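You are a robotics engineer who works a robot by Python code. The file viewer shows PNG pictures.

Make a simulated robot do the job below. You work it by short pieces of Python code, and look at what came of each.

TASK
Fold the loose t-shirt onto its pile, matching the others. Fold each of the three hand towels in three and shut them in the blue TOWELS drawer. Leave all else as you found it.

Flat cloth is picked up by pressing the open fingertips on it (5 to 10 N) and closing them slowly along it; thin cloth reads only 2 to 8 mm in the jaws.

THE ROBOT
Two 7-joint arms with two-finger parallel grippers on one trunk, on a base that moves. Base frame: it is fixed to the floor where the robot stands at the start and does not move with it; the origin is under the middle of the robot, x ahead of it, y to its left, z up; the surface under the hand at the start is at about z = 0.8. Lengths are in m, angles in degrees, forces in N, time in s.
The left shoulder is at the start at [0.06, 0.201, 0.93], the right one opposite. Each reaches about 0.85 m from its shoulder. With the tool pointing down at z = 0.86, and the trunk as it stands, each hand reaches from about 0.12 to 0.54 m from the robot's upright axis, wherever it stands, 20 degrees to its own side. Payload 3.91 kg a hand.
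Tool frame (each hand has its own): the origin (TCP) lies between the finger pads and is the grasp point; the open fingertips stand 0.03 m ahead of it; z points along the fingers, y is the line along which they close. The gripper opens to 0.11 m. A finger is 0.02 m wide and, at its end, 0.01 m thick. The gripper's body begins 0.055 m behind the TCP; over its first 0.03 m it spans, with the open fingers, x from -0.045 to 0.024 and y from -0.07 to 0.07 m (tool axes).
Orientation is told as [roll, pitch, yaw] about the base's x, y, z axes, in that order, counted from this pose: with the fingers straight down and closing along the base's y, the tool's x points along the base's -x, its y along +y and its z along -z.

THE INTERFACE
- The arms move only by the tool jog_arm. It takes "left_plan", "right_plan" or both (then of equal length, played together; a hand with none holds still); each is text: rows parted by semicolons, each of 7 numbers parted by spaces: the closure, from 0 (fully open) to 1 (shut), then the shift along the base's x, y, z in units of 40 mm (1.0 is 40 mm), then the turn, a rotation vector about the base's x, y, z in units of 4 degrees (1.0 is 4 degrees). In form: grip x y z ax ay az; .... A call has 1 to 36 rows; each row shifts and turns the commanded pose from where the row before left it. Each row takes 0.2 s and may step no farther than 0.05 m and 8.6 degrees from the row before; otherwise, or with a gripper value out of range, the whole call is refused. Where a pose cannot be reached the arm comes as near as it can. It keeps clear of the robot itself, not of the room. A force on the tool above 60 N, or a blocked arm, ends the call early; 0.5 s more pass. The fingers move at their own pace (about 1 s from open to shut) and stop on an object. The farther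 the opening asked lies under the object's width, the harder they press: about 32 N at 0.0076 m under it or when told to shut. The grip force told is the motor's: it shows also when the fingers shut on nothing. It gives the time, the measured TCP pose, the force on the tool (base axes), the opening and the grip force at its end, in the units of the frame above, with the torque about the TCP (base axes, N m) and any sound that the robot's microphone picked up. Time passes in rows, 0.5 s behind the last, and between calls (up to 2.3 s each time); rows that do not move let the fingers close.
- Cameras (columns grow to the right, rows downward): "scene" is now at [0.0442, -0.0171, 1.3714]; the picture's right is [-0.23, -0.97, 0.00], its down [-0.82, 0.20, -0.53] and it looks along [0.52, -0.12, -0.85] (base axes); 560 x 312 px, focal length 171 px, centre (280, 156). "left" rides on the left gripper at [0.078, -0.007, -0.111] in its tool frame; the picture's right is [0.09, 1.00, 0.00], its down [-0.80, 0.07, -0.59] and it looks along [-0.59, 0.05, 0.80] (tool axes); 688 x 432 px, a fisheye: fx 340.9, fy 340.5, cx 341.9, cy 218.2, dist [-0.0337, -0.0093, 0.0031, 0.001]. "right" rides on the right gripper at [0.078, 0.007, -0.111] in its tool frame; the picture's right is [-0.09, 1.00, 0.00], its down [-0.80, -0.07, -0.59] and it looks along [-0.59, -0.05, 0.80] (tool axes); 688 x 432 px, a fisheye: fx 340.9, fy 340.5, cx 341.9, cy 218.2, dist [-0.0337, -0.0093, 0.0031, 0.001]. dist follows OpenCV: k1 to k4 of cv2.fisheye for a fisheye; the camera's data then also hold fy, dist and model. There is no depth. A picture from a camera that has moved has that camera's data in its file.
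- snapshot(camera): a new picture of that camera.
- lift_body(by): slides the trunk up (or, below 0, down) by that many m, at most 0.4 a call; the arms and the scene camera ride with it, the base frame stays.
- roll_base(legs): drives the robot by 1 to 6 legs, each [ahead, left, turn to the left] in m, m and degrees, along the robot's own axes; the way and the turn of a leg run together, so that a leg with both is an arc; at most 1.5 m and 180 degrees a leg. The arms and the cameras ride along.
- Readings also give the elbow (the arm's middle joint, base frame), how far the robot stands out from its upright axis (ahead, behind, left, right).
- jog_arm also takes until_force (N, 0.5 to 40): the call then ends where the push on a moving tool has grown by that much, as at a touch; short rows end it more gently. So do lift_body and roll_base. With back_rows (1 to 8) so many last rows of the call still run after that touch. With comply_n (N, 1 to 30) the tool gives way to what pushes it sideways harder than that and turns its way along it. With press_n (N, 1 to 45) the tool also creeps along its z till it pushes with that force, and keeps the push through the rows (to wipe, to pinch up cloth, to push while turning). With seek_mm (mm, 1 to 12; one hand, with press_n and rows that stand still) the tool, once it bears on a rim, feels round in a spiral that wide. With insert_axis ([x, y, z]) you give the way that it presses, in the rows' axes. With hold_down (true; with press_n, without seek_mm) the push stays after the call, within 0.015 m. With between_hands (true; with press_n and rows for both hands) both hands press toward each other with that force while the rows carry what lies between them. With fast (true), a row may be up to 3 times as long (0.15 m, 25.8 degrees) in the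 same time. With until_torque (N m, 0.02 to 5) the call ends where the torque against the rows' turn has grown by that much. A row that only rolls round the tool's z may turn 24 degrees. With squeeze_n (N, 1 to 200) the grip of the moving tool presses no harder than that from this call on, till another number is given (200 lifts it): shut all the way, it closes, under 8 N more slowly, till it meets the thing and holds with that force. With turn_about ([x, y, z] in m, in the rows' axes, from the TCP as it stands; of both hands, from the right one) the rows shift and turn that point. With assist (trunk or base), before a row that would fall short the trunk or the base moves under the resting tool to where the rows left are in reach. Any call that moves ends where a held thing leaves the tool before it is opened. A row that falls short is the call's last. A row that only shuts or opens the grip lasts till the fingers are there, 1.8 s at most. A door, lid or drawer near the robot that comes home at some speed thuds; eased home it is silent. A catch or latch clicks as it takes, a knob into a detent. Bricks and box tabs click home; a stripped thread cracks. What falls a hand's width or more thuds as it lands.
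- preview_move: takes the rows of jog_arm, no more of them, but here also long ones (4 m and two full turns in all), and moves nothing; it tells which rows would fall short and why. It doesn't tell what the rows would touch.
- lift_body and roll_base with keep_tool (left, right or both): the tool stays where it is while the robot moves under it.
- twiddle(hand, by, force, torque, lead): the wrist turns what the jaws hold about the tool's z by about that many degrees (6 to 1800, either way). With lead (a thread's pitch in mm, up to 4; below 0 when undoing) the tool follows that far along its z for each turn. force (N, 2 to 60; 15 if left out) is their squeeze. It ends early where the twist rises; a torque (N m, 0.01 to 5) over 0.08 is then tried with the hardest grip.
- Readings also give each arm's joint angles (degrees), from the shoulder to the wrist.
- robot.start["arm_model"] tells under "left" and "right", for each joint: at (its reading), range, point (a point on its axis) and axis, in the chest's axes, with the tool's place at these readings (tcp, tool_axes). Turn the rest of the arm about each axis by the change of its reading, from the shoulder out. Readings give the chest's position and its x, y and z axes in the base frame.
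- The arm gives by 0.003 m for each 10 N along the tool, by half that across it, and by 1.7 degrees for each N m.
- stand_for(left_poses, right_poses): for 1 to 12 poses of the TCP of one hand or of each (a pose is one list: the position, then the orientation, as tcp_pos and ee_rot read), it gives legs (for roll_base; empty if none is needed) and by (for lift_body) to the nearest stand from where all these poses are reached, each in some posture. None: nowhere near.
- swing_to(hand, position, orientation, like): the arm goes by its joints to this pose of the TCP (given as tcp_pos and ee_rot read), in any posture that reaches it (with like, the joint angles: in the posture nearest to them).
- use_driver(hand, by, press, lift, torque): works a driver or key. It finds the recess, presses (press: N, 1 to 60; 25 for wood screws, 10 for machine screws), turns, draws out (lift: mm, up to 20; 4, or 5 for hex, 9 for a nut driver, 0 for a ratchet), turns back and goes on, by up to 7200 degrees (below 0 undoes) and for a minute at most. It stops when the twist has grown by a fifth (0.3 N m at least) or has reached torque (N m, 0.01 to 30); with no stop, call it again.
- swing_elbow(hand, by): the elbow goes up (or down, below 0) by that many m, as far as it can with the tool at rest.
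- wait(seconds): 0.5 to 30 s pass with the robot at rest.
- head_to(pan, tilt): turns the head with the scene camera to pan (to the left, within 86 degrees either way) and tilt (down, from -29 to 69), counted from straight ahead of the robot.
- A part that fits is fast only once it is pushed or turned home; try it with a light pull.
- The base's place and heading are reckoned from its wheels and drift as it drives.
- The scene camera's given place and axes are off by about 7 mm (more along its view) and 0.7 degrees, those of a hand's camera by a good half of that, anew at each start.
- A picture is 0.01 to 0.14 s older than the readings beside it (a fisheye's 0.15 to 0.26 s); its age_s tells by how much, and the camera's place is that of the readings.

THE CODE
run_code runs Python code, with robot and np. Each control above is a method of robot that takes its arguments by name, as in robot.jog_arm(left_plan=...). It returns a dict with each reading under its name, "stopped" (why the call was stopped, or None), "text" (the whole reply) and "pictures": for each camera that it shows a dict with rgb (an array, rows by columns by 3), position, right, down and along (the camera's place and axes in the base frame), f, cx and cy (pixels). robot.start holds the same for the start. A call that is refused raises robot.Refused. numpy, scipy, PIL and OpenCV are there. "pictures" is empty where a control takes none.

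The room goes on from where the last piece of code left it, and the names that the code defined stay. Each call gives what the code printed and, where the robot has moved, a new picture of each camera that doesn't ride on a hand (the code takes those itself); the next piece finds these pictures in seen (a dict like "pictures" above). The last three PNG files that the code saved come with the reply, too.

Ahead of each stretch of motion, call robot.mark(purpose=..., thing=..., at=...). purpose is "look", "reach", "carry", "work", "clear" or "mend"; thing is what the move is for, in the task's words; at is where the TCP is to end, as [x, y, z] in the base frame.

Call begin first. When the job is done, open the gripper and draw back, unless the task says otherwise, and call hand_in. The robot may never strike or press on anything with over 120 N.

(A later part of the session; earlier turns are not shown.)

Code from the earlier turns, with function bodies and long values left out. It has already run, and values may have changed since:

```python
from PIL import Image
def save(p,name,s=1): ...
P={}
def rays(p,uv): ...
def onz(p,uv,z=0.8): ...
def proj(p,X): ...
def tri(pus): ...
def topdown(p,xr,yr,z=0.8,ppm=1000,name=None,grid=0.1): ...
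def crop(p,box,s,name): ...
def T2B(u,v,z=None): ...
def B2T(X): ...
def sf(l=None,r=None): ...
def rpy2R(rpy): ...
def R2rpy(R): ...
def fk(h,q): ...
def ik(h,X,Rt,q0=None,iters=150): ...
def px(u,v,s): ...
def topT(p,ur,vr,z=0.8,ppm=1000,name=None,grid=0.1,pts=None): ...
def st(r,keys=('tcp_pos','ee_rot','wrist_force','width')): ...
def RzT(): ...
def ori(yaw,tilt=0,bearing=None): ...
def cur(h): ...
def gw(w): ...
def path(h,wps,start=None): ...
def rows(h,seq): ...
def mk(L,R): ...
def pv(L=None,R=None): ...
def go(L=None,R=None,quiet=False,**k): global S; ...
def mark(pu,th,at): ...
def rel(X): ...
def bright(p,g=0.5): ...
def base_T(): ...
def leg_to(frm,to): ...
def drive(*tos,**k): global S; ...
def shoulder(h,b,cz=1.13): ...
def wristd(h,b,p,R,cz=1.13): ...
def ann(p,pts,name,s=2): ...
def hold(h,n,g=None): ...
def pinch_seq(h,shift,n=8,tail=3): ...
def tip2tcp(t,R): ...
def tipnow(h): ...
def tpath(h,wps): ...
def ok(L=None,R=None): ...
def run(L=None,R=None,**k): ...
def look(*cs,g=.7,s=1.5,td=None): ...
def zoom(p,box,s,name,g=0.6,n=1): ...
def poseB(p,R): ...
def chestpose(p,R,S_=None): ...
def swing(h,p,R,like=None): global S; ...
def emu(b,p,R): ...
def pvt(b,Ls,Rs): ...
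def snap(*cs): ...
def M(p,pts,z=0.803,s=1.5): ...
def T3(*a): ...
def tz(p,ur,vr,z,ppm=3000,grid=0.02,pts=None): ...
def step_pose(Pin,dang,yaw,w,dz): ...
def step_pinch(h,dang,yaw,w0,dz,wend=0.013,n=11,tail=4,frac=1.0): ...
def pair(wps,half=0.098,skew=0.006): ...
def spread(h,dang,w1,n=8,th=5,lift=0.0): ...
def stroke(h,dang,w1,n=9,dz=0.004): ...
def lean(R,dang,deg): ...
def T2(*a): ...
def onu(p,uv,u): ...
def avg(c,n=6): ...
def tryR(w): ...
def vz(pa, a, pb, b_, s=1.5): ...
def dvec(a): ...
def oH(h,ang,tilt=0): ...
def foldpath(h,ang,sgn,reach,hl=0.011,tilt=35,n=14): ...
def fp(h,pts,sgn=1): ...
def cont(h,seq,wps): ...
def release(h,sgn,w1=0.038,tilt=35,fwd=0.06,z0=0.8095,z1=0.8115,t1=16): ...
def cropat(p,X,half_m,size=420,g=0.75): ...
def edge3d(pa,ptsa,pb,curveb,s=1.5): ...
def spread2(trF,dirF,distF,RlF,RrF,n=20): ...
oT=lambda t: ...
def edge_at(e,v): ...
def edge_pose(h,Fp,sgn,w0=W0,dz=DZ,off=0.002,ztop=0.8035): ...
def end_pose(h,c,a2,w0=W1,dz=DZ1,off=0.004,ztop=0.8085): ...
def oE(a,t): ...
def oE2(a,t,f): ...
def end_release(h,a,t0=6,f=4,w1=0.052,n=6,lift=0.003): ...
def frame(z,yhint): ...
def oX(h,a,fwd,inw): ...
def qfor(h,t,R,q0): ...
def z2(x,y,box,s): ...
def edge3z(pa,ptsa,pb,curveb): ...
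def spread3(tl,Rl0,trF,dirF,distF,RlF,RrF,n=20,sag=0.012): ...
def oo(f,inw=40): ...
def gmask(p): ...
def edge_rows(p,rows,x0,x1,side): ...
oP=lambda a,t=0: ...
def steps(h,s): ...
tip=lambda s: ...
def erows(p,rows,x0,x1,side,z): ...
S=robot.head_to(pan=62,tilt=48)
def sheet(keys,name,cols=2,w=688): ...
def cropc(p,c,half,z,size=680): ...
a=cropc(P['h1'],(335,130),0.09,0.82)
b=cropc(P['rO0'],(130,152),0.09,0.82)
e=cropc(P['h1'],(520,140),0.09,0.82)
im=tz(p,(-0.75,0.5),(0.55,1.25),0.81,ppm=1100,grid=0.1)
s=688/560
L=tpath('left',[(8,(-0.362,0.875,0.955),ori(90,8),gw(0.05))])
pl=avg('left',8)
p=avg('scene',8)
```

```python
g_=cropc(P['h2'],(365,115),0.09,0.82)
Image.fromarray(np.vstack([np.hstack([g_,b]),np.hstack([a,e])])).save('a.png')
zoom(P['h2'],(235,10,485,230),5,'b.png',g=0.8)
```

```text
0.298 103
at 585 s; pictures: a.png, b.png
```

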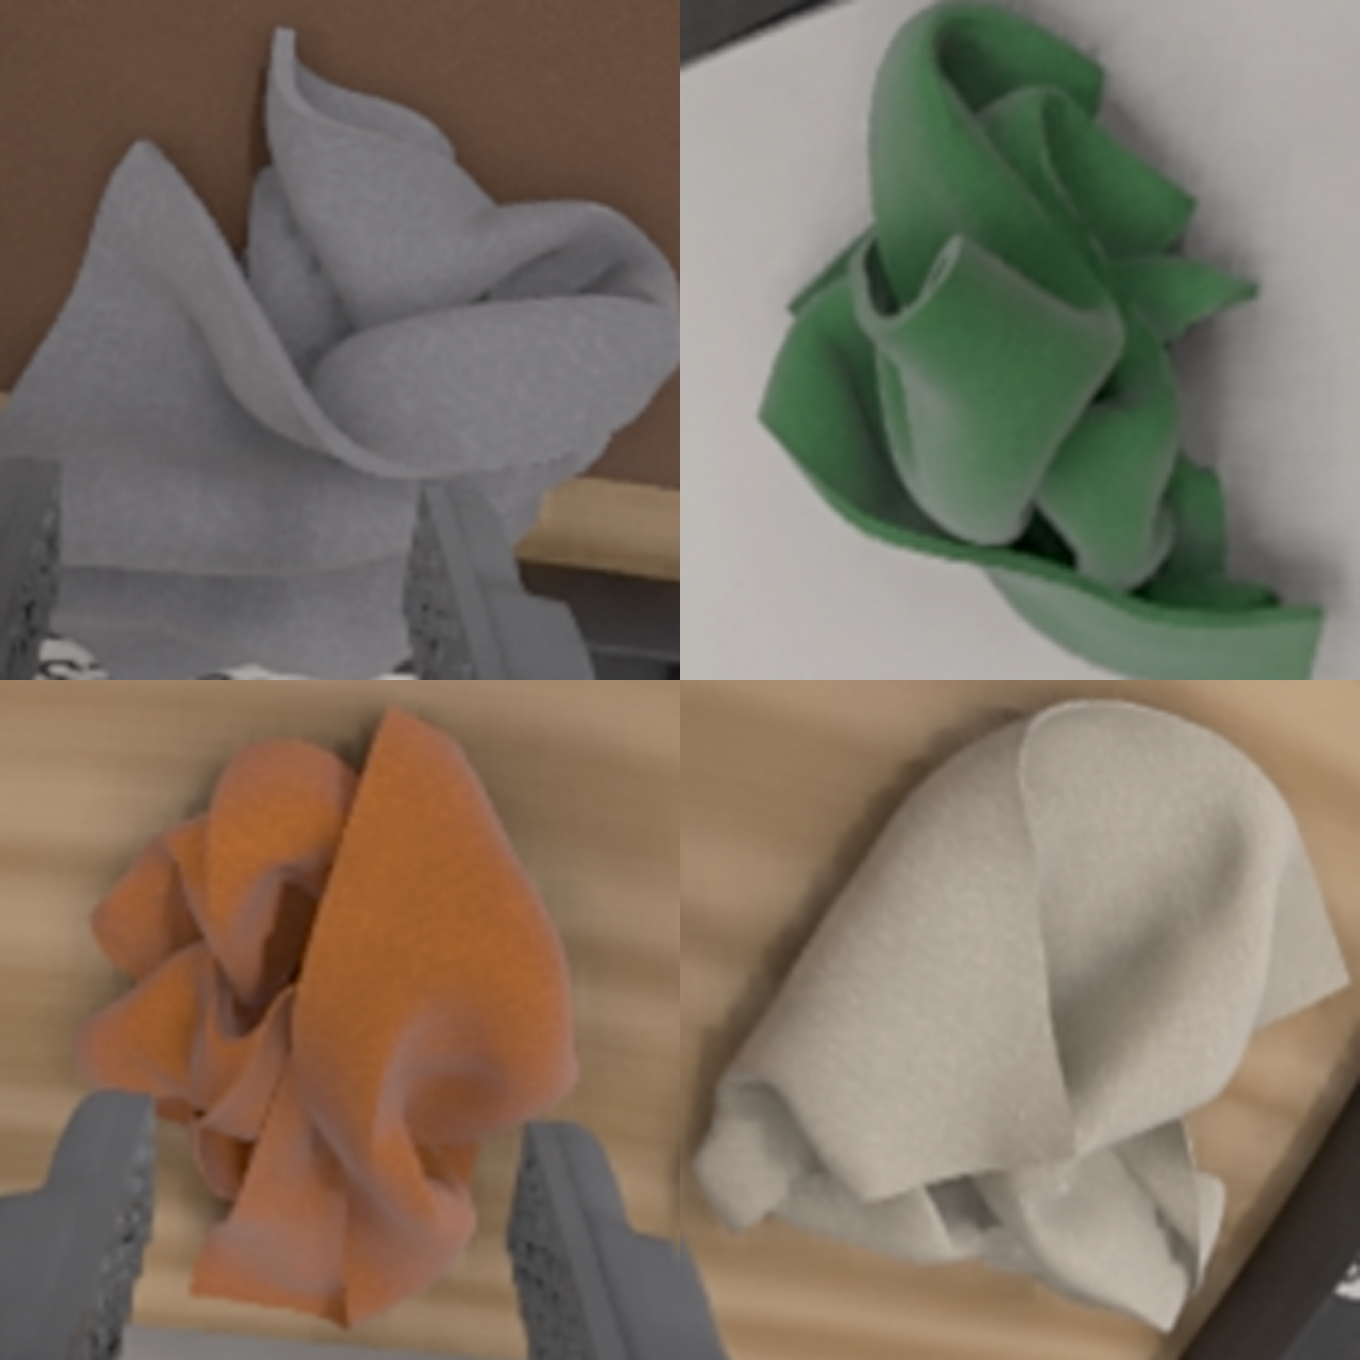

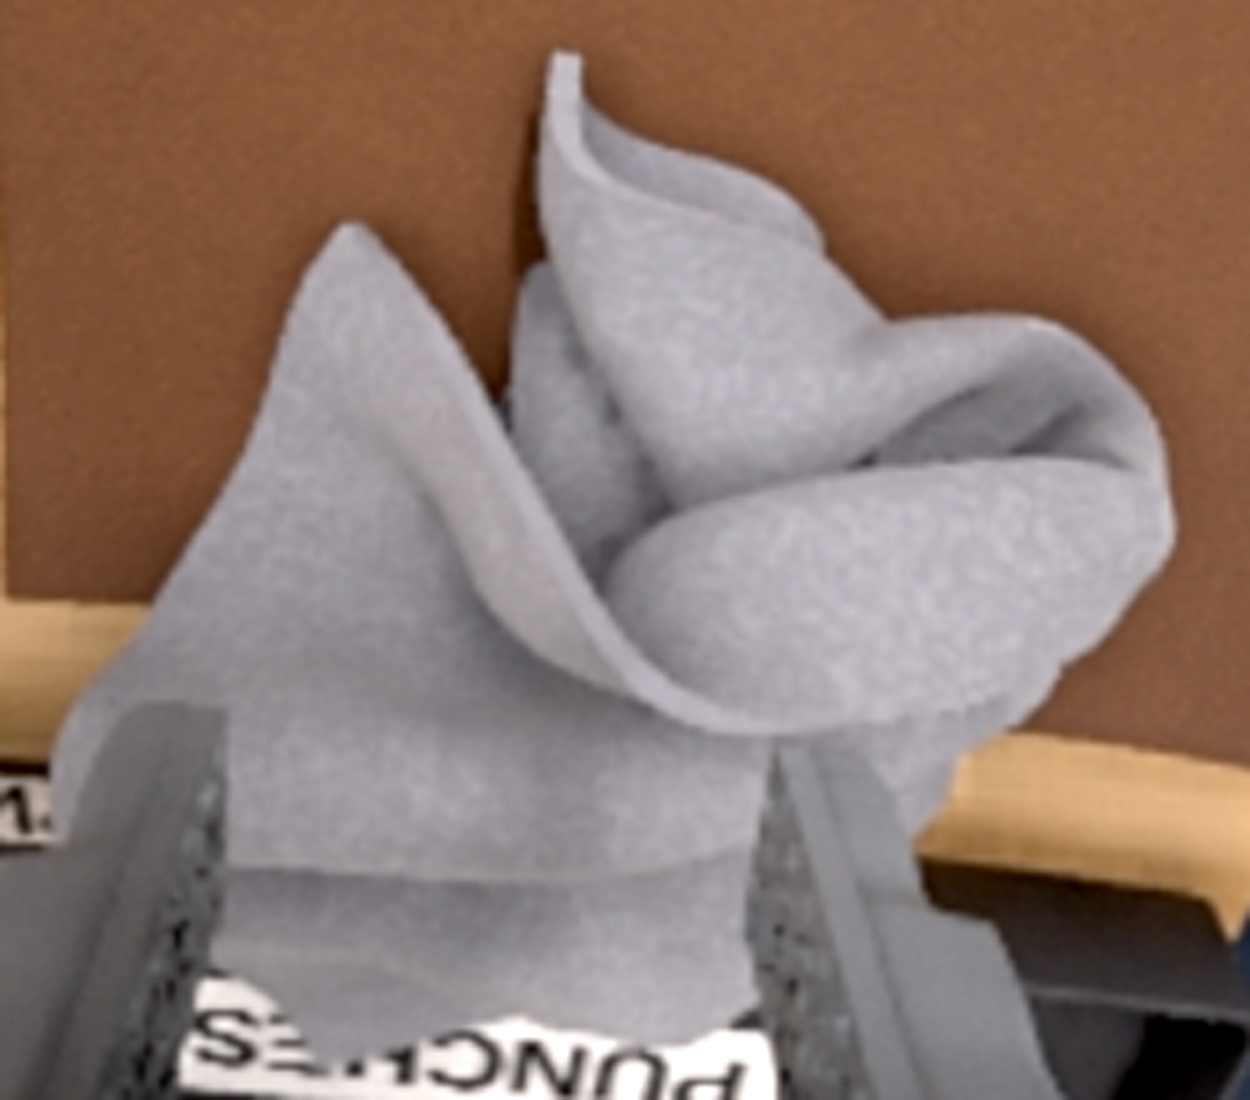

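```python
p=avg('scene',12); P['sG2']=p
zoom(p,(205,160,265,215),18,'a.png',g=0.8)
h=P['h2']; box=(235,10,485,230)
for nm,pt in dict(T1=(565,55),T2=(350,225)).items():
    q=z2(*pt,box,5)
    print(nm,q,[B2T(onz(h,[q],z))[0] for z in (0.80,0.82,0.84,0.86)])
    print([ (np.round((proj(p,onz(h,[q],z))[0]-[205,160]+.5)*18-.5)) for z in (0.80,0.82,0.84,0.86)])
```

```text
T1 (347.6, 20.6) [array([-0.3666,  0.8311,  0.8   ]), array([-0.3662,  0.8273,  0.82  ]), array([-0.3658,  0.8235,  0.84  ]), array([-0.3654,  0.8196,  0.86  ])]
[array([681., 743.]), array([675., 719.]), array([669., 694.]), array([663., 668.])]
T2 (304.6, 54.6) [array([-0.333 ,  0.8647,  0.8   ]), array([-0.335 ,  0.8585,  0.82  ]), array([-0.3369,  0.8523,  0.84  ]), array([-0.3389,  0.8462,  0.86  ])]
[array([753., 598.]), array([743., 582.]), array([734., 565.]), array([724., 548.])]
at 585 s; pictures: a.png
```

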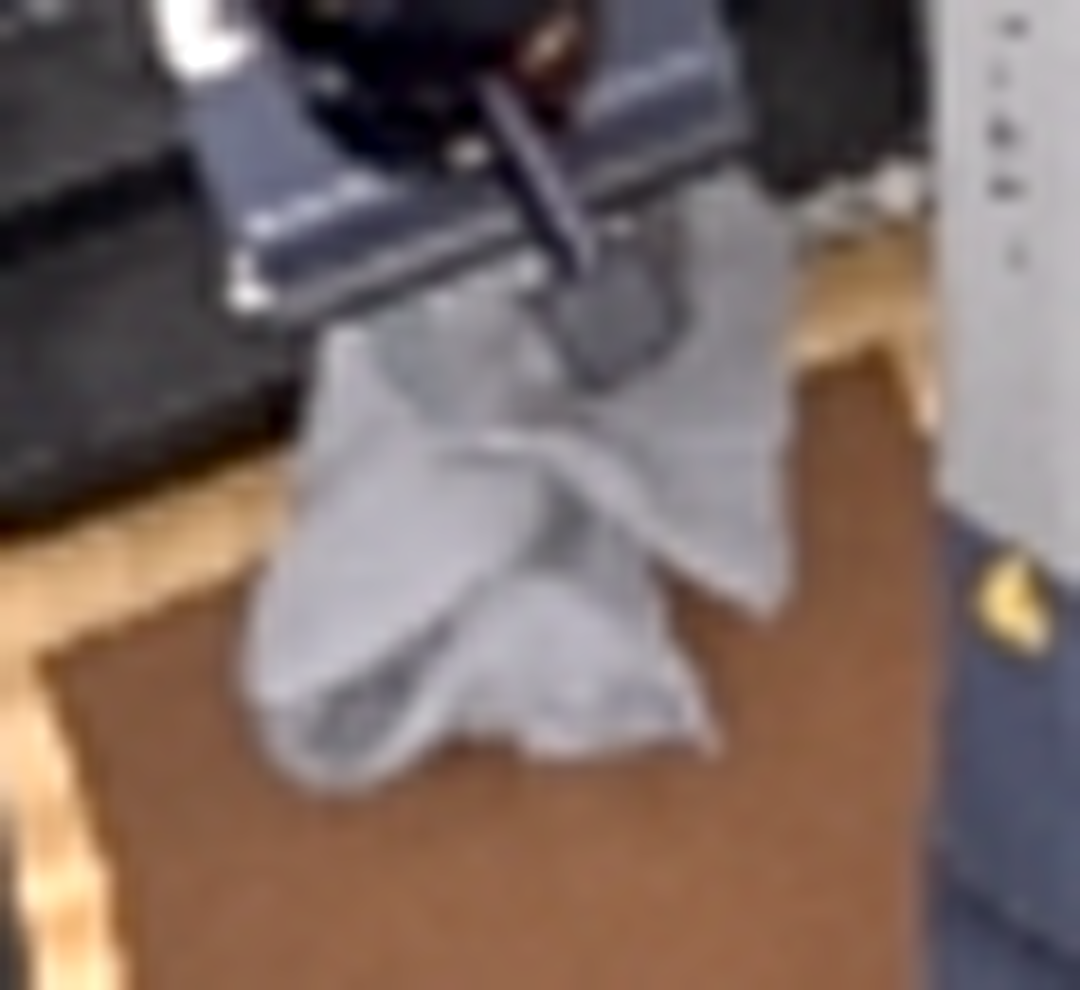

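```python
for pt,sp in (((354,194),(885,350)),((732,245),(35,655))):
    X=onz(h,[px(*pt,1.5)],0.801); print(B2T(X),np.round((proj(p,X)[0]-[205,160]+.5)*18-.5),sp)
zoom(P['sG'],(85,235,125,280),24,'a.png',g=0.8)
zoom(h,(325,10,415,100),11,'b.png',g=0.8)
```

```text
[[-0.267  0.943  0.801]] [864. 309.] (885, 350)
[[-0.5298  0.9574  0.801 ]] [-14. 630.] (35, 655)
at 585 s; pictures: a.png, b.png
```

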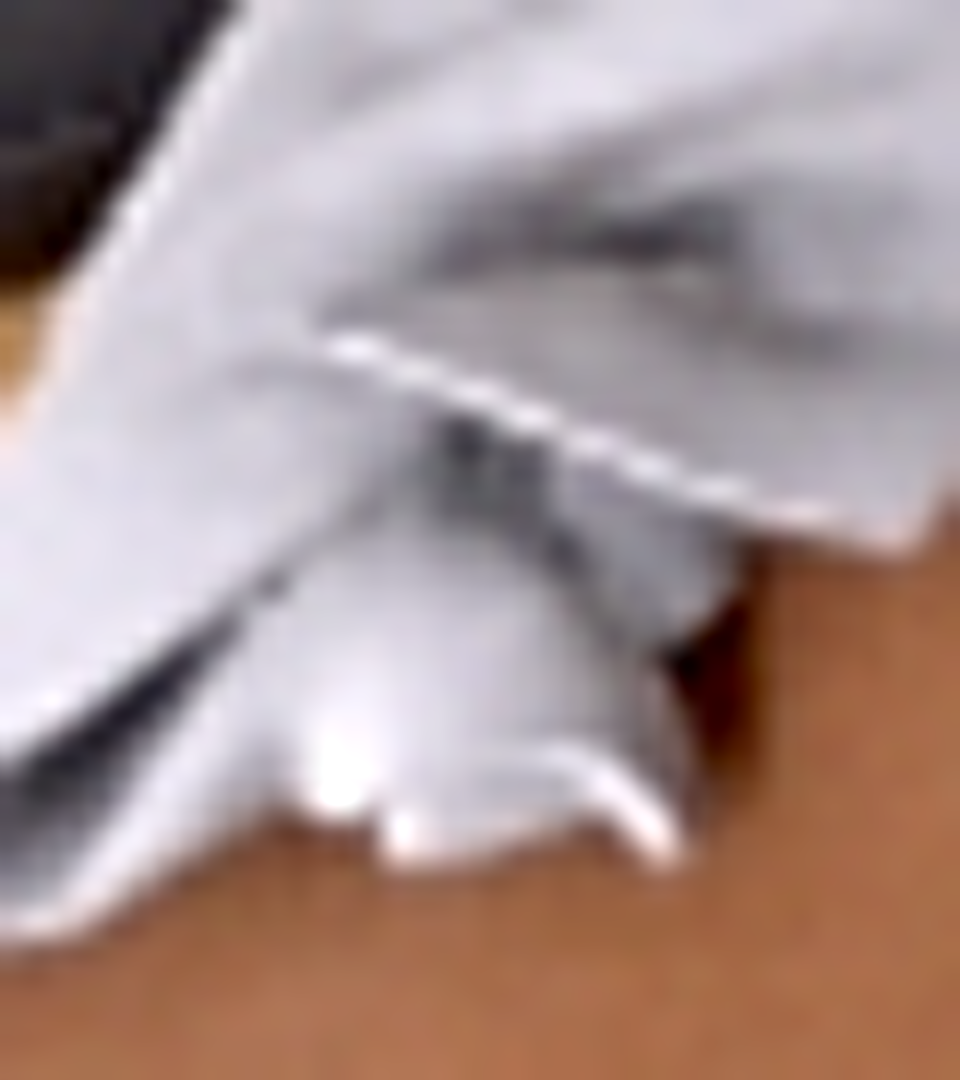

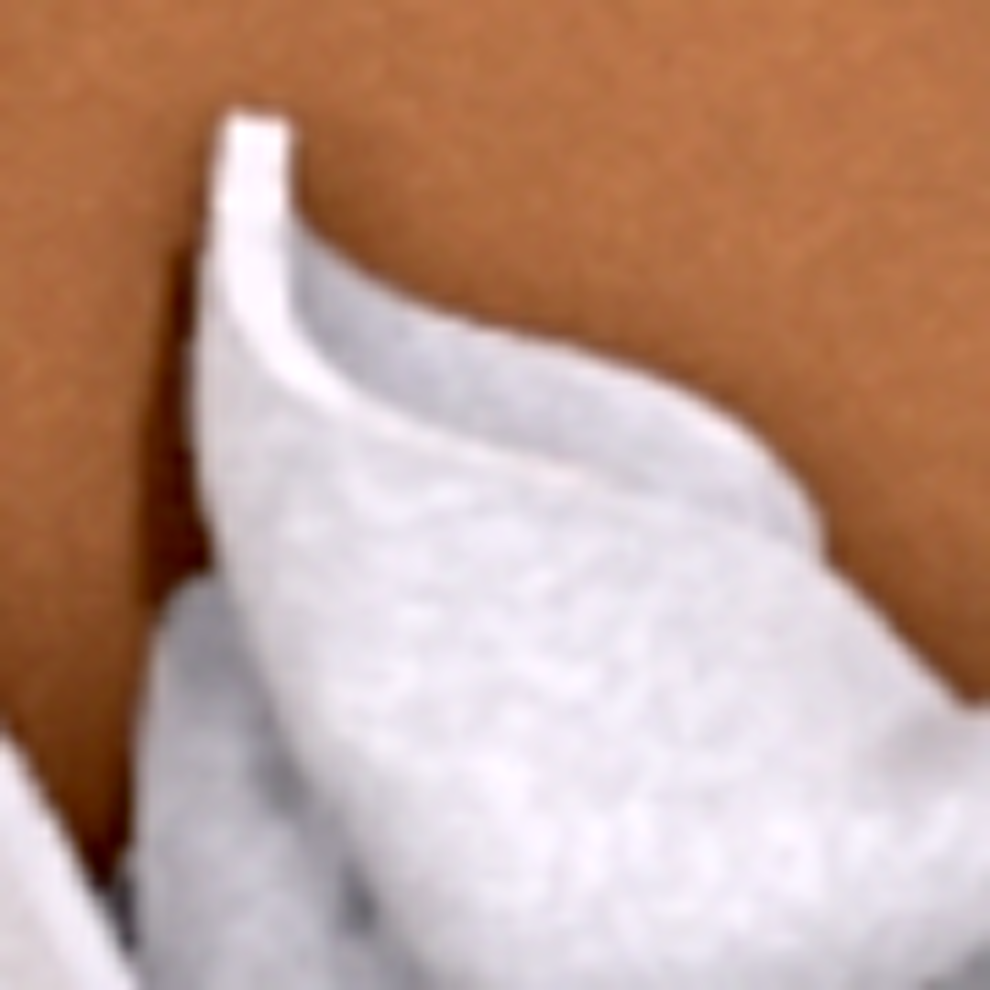

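```python
mark('reach','grey hand towel',(-0.37,0.83,0.84))
drive((-0.37,0.16,0.0))
pl=avg('left',4); P['h3']=pl
Rg=ori(100,33)
L=tpath('left',[(8,(-0.362,0.79,0.875),Rg,gw(0.032))])
print(steps('left',L),qfor('left',(-0.37,0.85,0.812),Rg,S['left_joint angles'])); ok(L,None)
go(L,None)
pl=avg('left',6); P['h4']=pl; save(bright(pl,.7),'left.png',1.5); save(bright(P['h3'],.7),'a.png',1.5)
```

```text
t 586.4 stopped None base [-0.3334, 0.227, -11.2] T [-0.3713  0.1576] chest z 1.1309
  left T [-0.3338  0.7187  0.9856] rpyT [-0.1 -8.2 90.2] F [0.2, 0.8, 0.5] w 0.049 gf 0.0 q [25.6, 18.5, -80.3, 117.7, 41.5, 36.8, -39.9]
  right T [0.0926 0.0438 0.9272] rpyT [-0.7 -0.1  0.8] F [0.1, 0.4, 0.3] w 0.0517 gf 0.1 q [-44.8, 57.6, -46.8, 101.6, 28.3, 40.2, -10.6]
(np.float64(0.0134), np.float64(3.3)) (array([  60.9,   48.4,  -47. ,  107.1,  137.7,   28.8, -109.4]), np.float64(0.0))
t 588.7 stopped None base [-0.3334, 0.2271, -11.2] T [-0.3713  0.1577] chest z 1.1309
  left T [-0.3595  0.7734  0.8994] rpyT [  0.2 -33.3 100. ] F [-0.1, 1.7, 1.1] w 0.031 gf 0.1 q [51.0, 35.9, -55.1, 123.1, 138.7, 30.0, -116.6]
  right T [0.0926 0.0442 0.9273] rpyT [-0.7 -0.1  0.8] F [0.3, 0.3, 0.4] w 0.0517 gf 0.1 q [-44.8, 57.6, -46.8, 101.6, 28.3, 40.1, -10.6]
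  >> ["left joints allow a turn about the tool's z of: [130.0, -320.0]"]
at 589 s; pictures: scene, left.png, a.png
```

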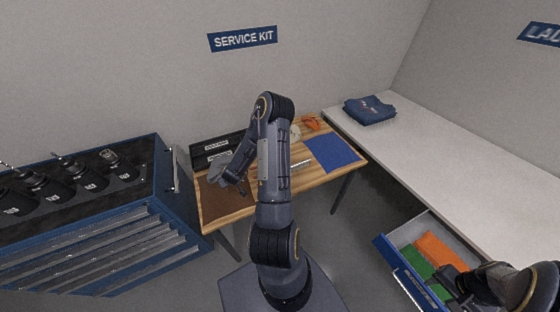

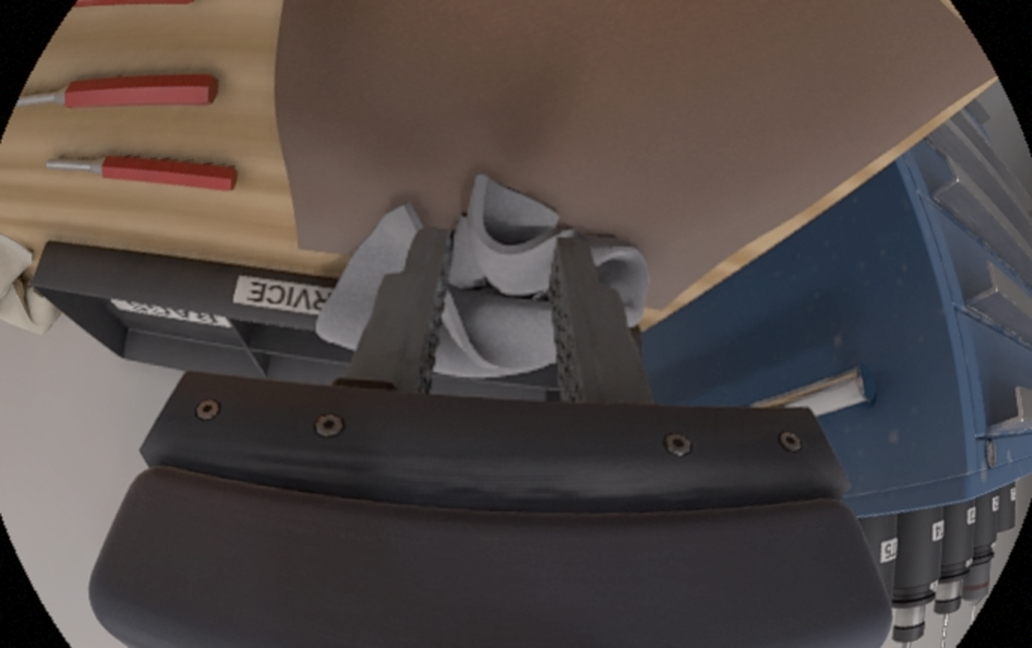

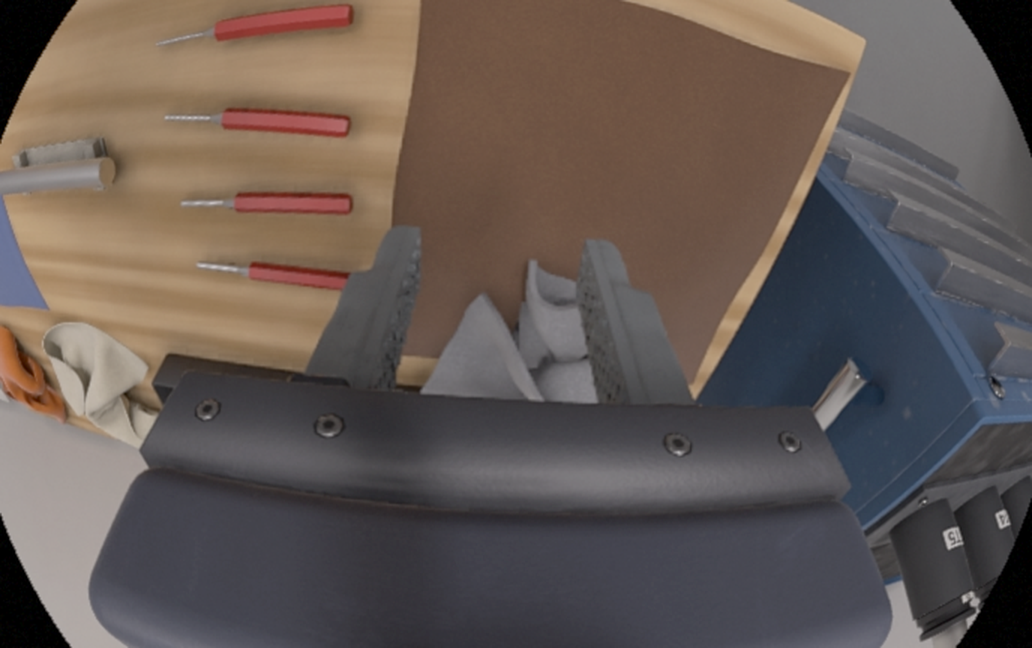

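```python
h2,h3,h4=P['h2'],P['h3'],P['h4']
zoom(h4,(255,105,395,215),9,'a.png',g=0.8); zoom(h3,(300,160,400,260),10,'b.png',g=0.8)
print('T1',T3((h3,(532,261),1.5),(h4,(481,175),1.5)),T3((h2,(522,31),1.5),(h4,(481,175),1.5)))
print('T2',T3((h3,(483,294),1.5),(h4,(407,204),1.5)),T3((h2,(458,82),1.5),(h4,(407,204),1.5)))
print('brown corner',T3((h2,(354,194),1.5),(h4,(299,248),1.5)))
print('punch tip',T3((h3,(197,265),1.5),(h4,(47,163),1.5)),T3((h2,(130,92),1.5),(h4,(47,163),1.5)))
```

```text
T1 (array([-0.3592,  0.831 ,  0.8099]), array([0.0003, 0.0003])) (array([-0.3629,  0.8295,  0.8107]), array([0.0037, 0.0037]))
T2 (array([-0.328 ,  0.8637,  0.8101]), array([0.0003, 0.0003])) (array([-0.3315,  0.8614,  0.8113]), array([0.0031, 0.0031]))
brown corner (array([-0.2638,  0.9425,  0.802 ]), array([0.0034, 0.0034]))
punch tip (array([-0.0934,  0.8555,  0.8052]), array([0.0003, 0.0003])) (array([-0.1019,  0.8503,  0.8081]), array([0.0023, 0.0023]))
at 589 s; pictures: a.png, b.png
```

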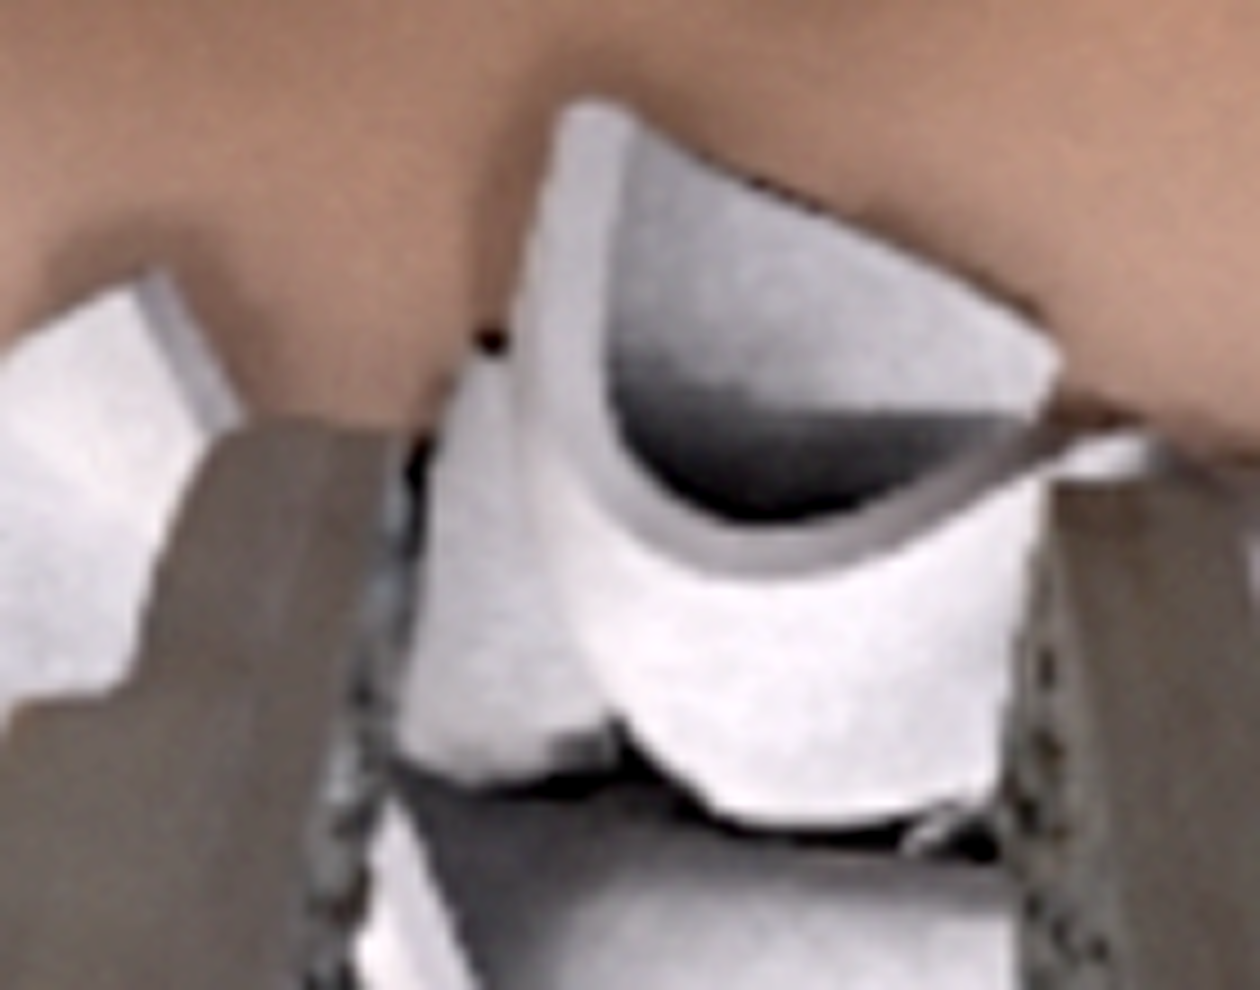

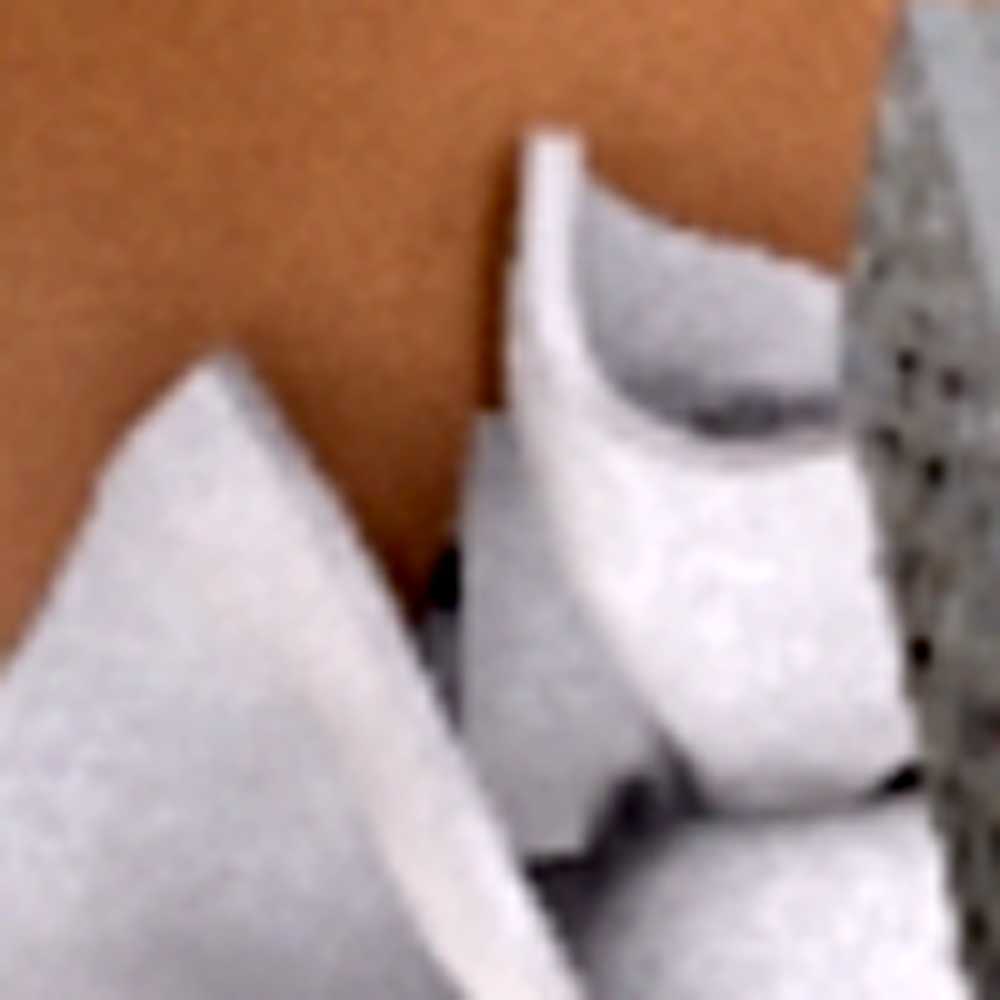

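```python
def curve3(pa,ptsa,pb,ptsb):
    ptsb=np.array(ptsb,float); t=np.linspace(0,len(ptsb)-1,300); B=np.c_[np.interp(t,range(len(ptsb)),ptsb[:,0]),np.interp(t,range(len(ptsb)),ptsb[:,1])]
    out=[]
    for q in ptsa:
        best=min(((tri([(pa,q),(pb,tuple(b_))])) for b_ in B),key=lambda r:r[1][0]); out.append([*B2T(best[0]),best[1][0]])
    return np.array(out)
b4=(255,105,395,215); b2=(325,10,415,100); b3=(300,160,400,260)
A=[z2(x,y,b4,9) for x,y in [(595,105),(570,300),(580,430),(650,520),(770,550),(900,510),(1020,440)]]
B=[z2(x,y,b3,10) for x,y in [(553,130),(545,250),(560,350),(610,415),(700,445),(780,447),(850,440)]]
print(curve3(h4,A,h3,B))
print(B2T(onz(h4,[z2(x,y,b4,9) for x,y in [(700,160),(850,230),(1060,355),(490,345),(400,750)]],0.806)))
print(B2T(onz(h3,[z2(x,y,b3,10) for x,y in [(660,225),(840,280),(490,410)]],0.806)))
```

```text
[[-0.3701  0.9086  0.7502  0.    ]
 [-0.3555  0.8044  0.8453  0.    ]
 [-0.3623  0.8422  0.8314  0.    ]
 [-0.3683  0.8437  0.8373  0.    ]
 [-0.378   0.846   0.8369  0.    ]
 [-0.3898  0.8529  0.8274  0.    ]
 [-0.3987  0.8625  0.814   0.0039]]
[[-0.3695  0.8405  0.806 ]
 [-0.3831  0.8463  0.806 ]
 [-0.405   0.8585  0.806 ]
 [-0.3581  0.8722  0.806 ]
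 [-0.3617  0.9573  0.806 ]]
[[-0.372   0.8435  0.806 ]
 [-0.3921  0.8488  0.806 ]
 [-0.3571  0.8711  0.806 ]]
at 589 s; pictures: none, as the robot has not moved
```

```python
Rg=ori(97,44)
L=tpath('left',[(5,(-0.359,0.812,0.828),Rg,gw(0.025)),(8,(-0.360,0.830,0.8145),Rg,gw(0.025)),(12,(-0.362,0.855,0.8135),Rg,gw(0.025))])
print(steps('left',L),qfor('left',(-0.362,0.855,0.8135),Rg,S['left_joint angles'])); ok(L,None)
mark('reach','grey hand towel',L[-1][0])
go(L,None)
pl=avg('left',3); save(bright(pl,.7),'left.png',1.5); zoom(pl,(255,85,425,235),7,'a.png',g=0.8)
```

```text
(np.float64(0.0127), np.float64(2.2)) (array([  54.7,   57.5,  -53.8,  111.5,  159. ,   44. , -120.9]), np.float64(0.0))
t 591.6 stopped None base [-0.3334, 0.2271, -11.2] T [-0.3713  0.1577] chest z 1.1299
  left T [-0.3595  0.8353  0.8359] rpyT [ -0.1 -43.7  96.8] F [-0.1, 1.6, 0.7] w 0.025 gf 0.1 q [55.3, 56.8, -53.7, 111.4, 157.6, 44.0, -120.7]
  right T [0.0925 0.0443 0.9273] rpyT [-0.7 -0.1  0.8] F [0.1, 0.3, 0.2] w 0.0517 gf 0.0 q [-44.9, 57.4, -46.9, 101.6, 28.3, 40.3, -10.6]
  >> ["left joints allow a turn about the tool's z of: [120.0, -310.0]"]
at 592 s; pictures: scene, left.png, a.png
```

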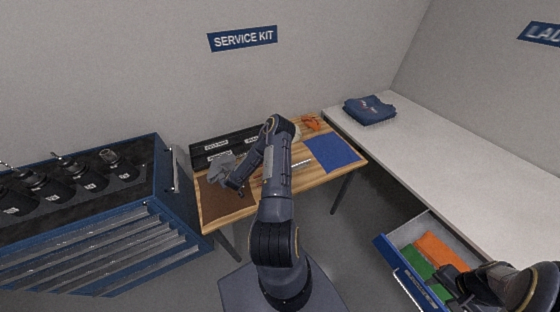

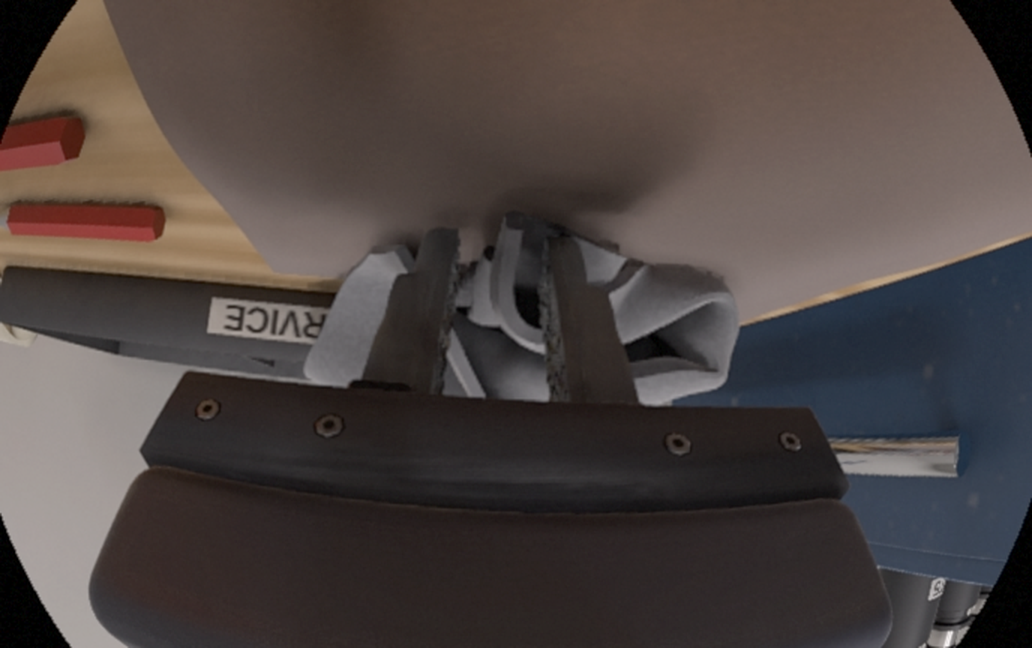

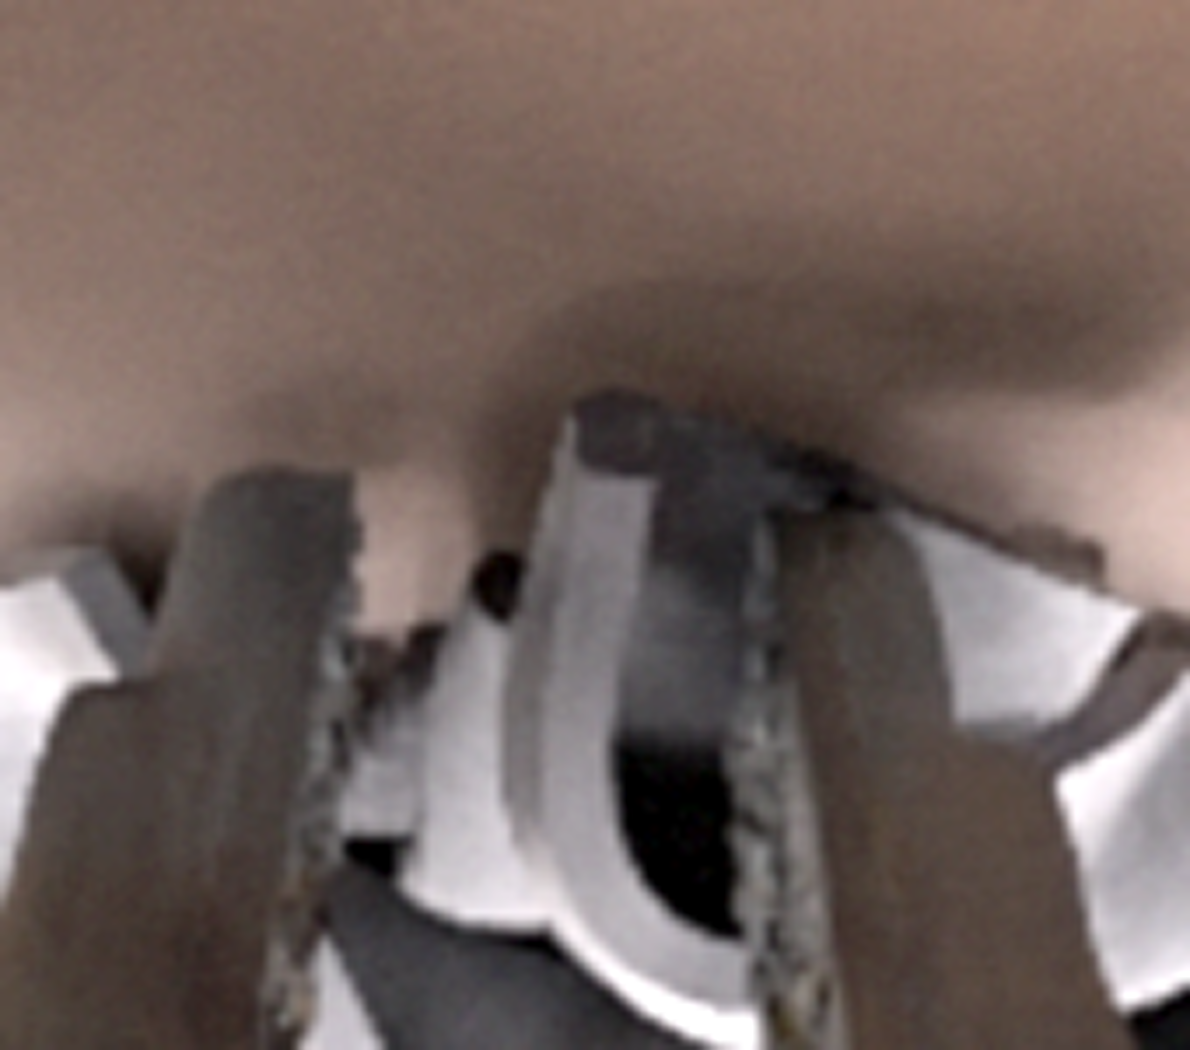

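```python
t=tipnow('left')
L=tpath('left',[(4,t+[-0.0025,0.001,0],None,1.0),(7,None,None,1.0)])
go(L,None)
pl=avg('left',3); save(bright(pl,.7),'left.png',1.5)
```

```text
t 594.1 stopped None base [-0.3334, 0.2271, -11.2] T [-0.3713  0.1577] chest z 1.1299
  left T [-0.3619  0.8358  0.8354] rpyT [  0.  -43.7  96.8] F [0.5, 1.9, 0.8] w 0.0029 gf 32.1 q [55.6, 57.0, -53.7, 111.2, 157.5, 44.2, -120.6]
  right T [0.0925 0.0443 0.9273] rpyT [-0.7 -0.1  0.8] F [0.1, 0.2, 0.1] w 0.0517 gf 0.1 q [-44.9, 57.5, -46.9, 101.6, 28.3, 40.3, -10.6]
  >> ["left joints allow a turn about the tool's z of: [120.0, -310.0]"]
at 594 s; pictures: scene, left.png
```

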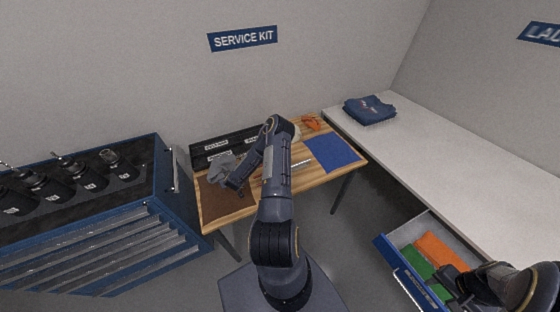

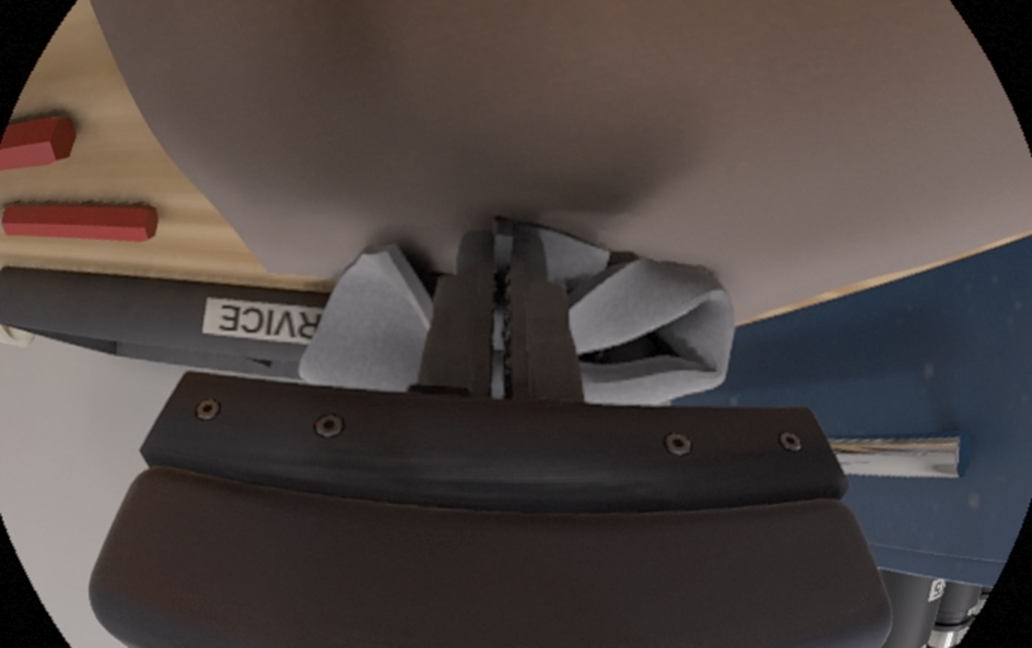

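```python
t=tipnow('left')
L=tpath('left',[(4,t+[-0.002,0.002,0.04],ori(97,41)),(12,(-0.372,0.875,1.0),ori(95,30)),(22,(-0.372,0.88,1.20),ori(90,25)),(28,(-0.37,0.86,1.31),ori(85,25,90))])
print(steps('left',L)); ok(L,None)
q=S['left_joint angles']
for k in range(0,28,3):
    q,e_=qfor('left',L[k][0]+0.03*L[k][1][:,2],L[k][1],q); print(k,q,e_)
mark('carry','grey hand towel',L[-1][0])
go(L,None)
o=look('scene','left')
```

```text
(np.float64(0.0209), np.float64(1.4))
0 [  55.2   55.   -54.1  111.6  155.3   42.6 -120. ] 0.0
3 [  54.7   47.2  -54.9  112.6  146.5   37.2 -117.4] 0.0001
6 [  56.9   33.8  -51.6  111.   125.9   25.8 -108.3] 0.0001
9 [ 61.3  20.4 -44.5 106.4  77.6  17.  -69.3] 0.0
12 [ 47.8  16.4 -61.  100.8  48.4  27.9 -41.4] 0.0002
15 [ 36.4  11.2 -72.4  94.7  33.2  37.5 -29.2] 0.0
18 [ 25.3   5.7 -81.1  86.4  20.4  48.  -20. ] 0.0001
21 [ 18.    1.3 -85.   76.3  11.8  59.6 -14.5] 0.0003
24 [ 19.2  -6.1 -73.3  67.9  -2.5  68.7  -7.5] 0.0002
27 [ 21.2  -8.4 -66.2  59.4  -7.6  78.6  -7.1] 0.0
t 600.1 stopped None base [-0.3334, 0.2271, -11.2] T [-0.3713  0.1577] chest z 1.131
  left T [-0.3698  0.8476  1.3379] rpyT [  2.3 -25.2  85. ] F [-0.1, 1.4, 0.1] w 0.0029 gf 32.2 q [4.2, 8.1, -114.3, 59.6, 25.7, 80.9, -24.7]
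  right T [0.0925 0.0442 0.9273] rpyT [-0.7 -0.1  0.8] F [0.1, 0.3, 0.3] w 0.0517 gf 0.0 q [-44.8, 57.6, -46.8, 101.6, 28.3, 40.2, -10.6]
  >> ["left joints allow a turn about the tool's z of: [150.0, -210.0]"]
at 600 s; pictures: scene, scene.png, left.png
```

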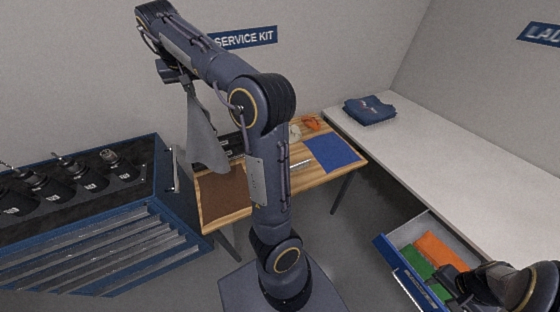

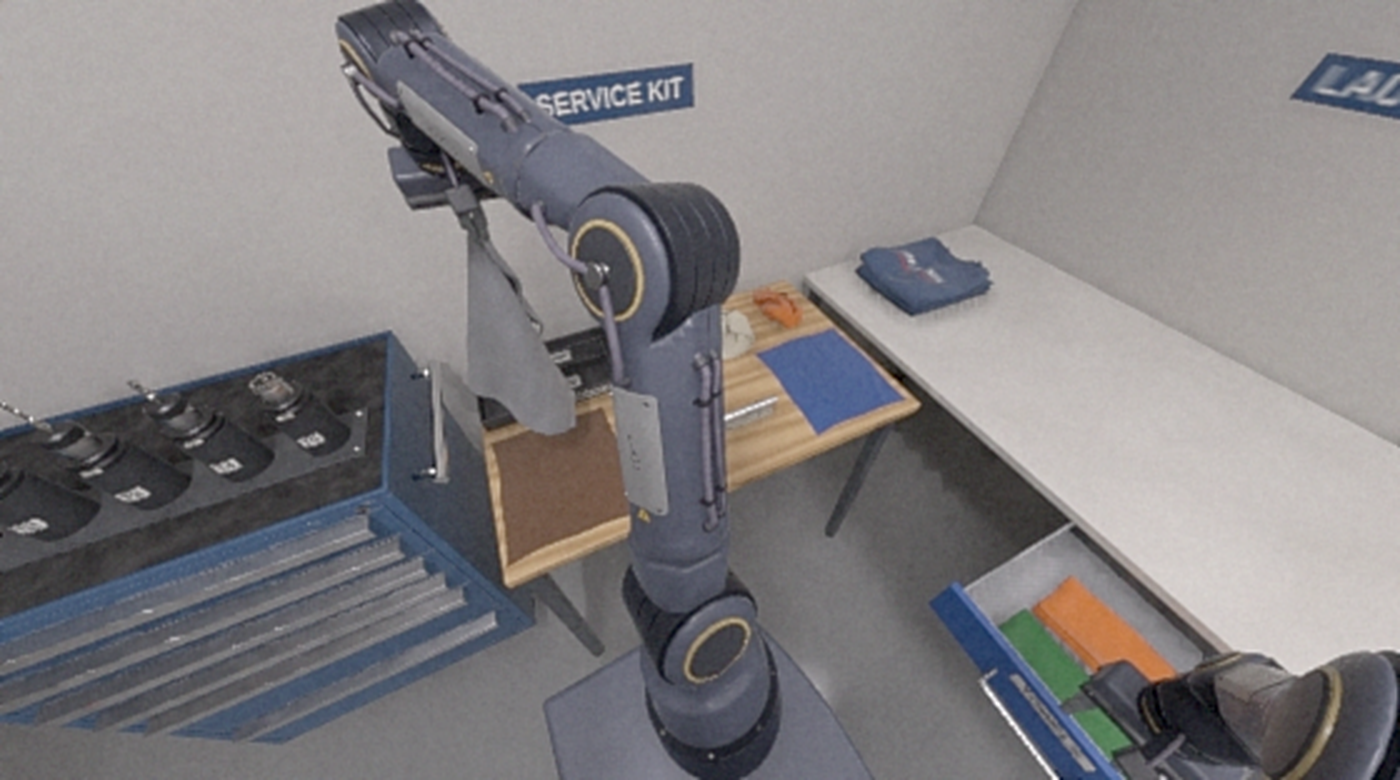

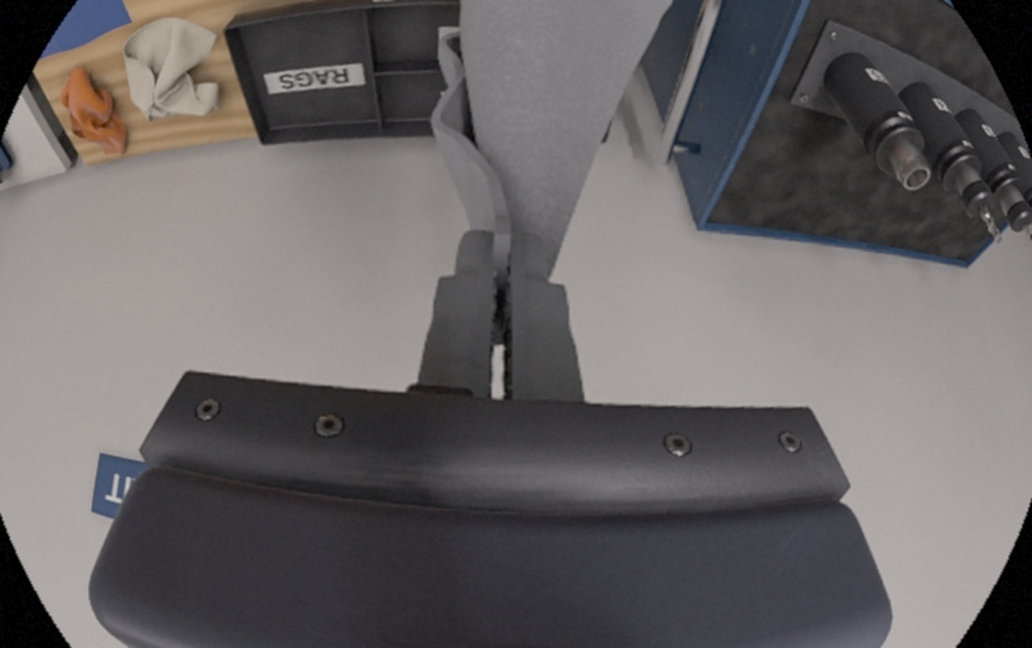

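```python
p=avg('scene',12); P['sG3']=p; pl=avg('left',6); P['h5']=pl
box=(170,70,250,190); zoom(p,box,10,'a.png',g=0.8); zoom(pl,(270,0,460,240),5,'b.png',g=0.8)
print(tipnow('left'))
for nm,pt in dict(a=(470,385),b=(550,433),c=(575,420),d=(540,330)).items():
    print(nm,[M(p,[pt],z,2.5)[0] for z in (0.9,0.95,1.0,1.05,1.1)])
```

```text
[-0.3698  0.8604  1.3108]
a [array([-0.5104,  1.0295,  0.9   ]), array([-0.4994,  0.9714,  0.95  ]), array([-0.4885,  0.9134,  1.    ]), array([-0.4775,  0.8553,  1.05  ]), array([-0.4666,  0.7973,  1.1   ])]
b [array([-0.3891,  0.8187,  0.9   ]), array([-0.387,  0.776,  0.95 ]), array([-0.3849,  0.7333,  1.    ]), array([-0.3828,  0.6906,  1.05  ]), array([-0.3807,  0.6479,  1.1   ])]
c [array([-0.3357,  0.8274,  0.9   ]), array([-0.3375,  0.7841,  0.95  ]), array([-0.3392,  0.7408,  1.    ]), array([-0.341 ,  0.6975,  1.05  ]), array([-0.3428,  0.6541,  1.1   ])]
d [array([-0.3296,  1.1438,  0.9   ]), array([-0.3319,  1.0774,  0.95  ]), array([-0.3341,  1.011 ,  1.    ]), array([-0.3363,  0.9447,  1.05  ]), array([-0.3385,  0.8783,  1.1   ])]
at 604 s; pictures: a.png, b.png
```

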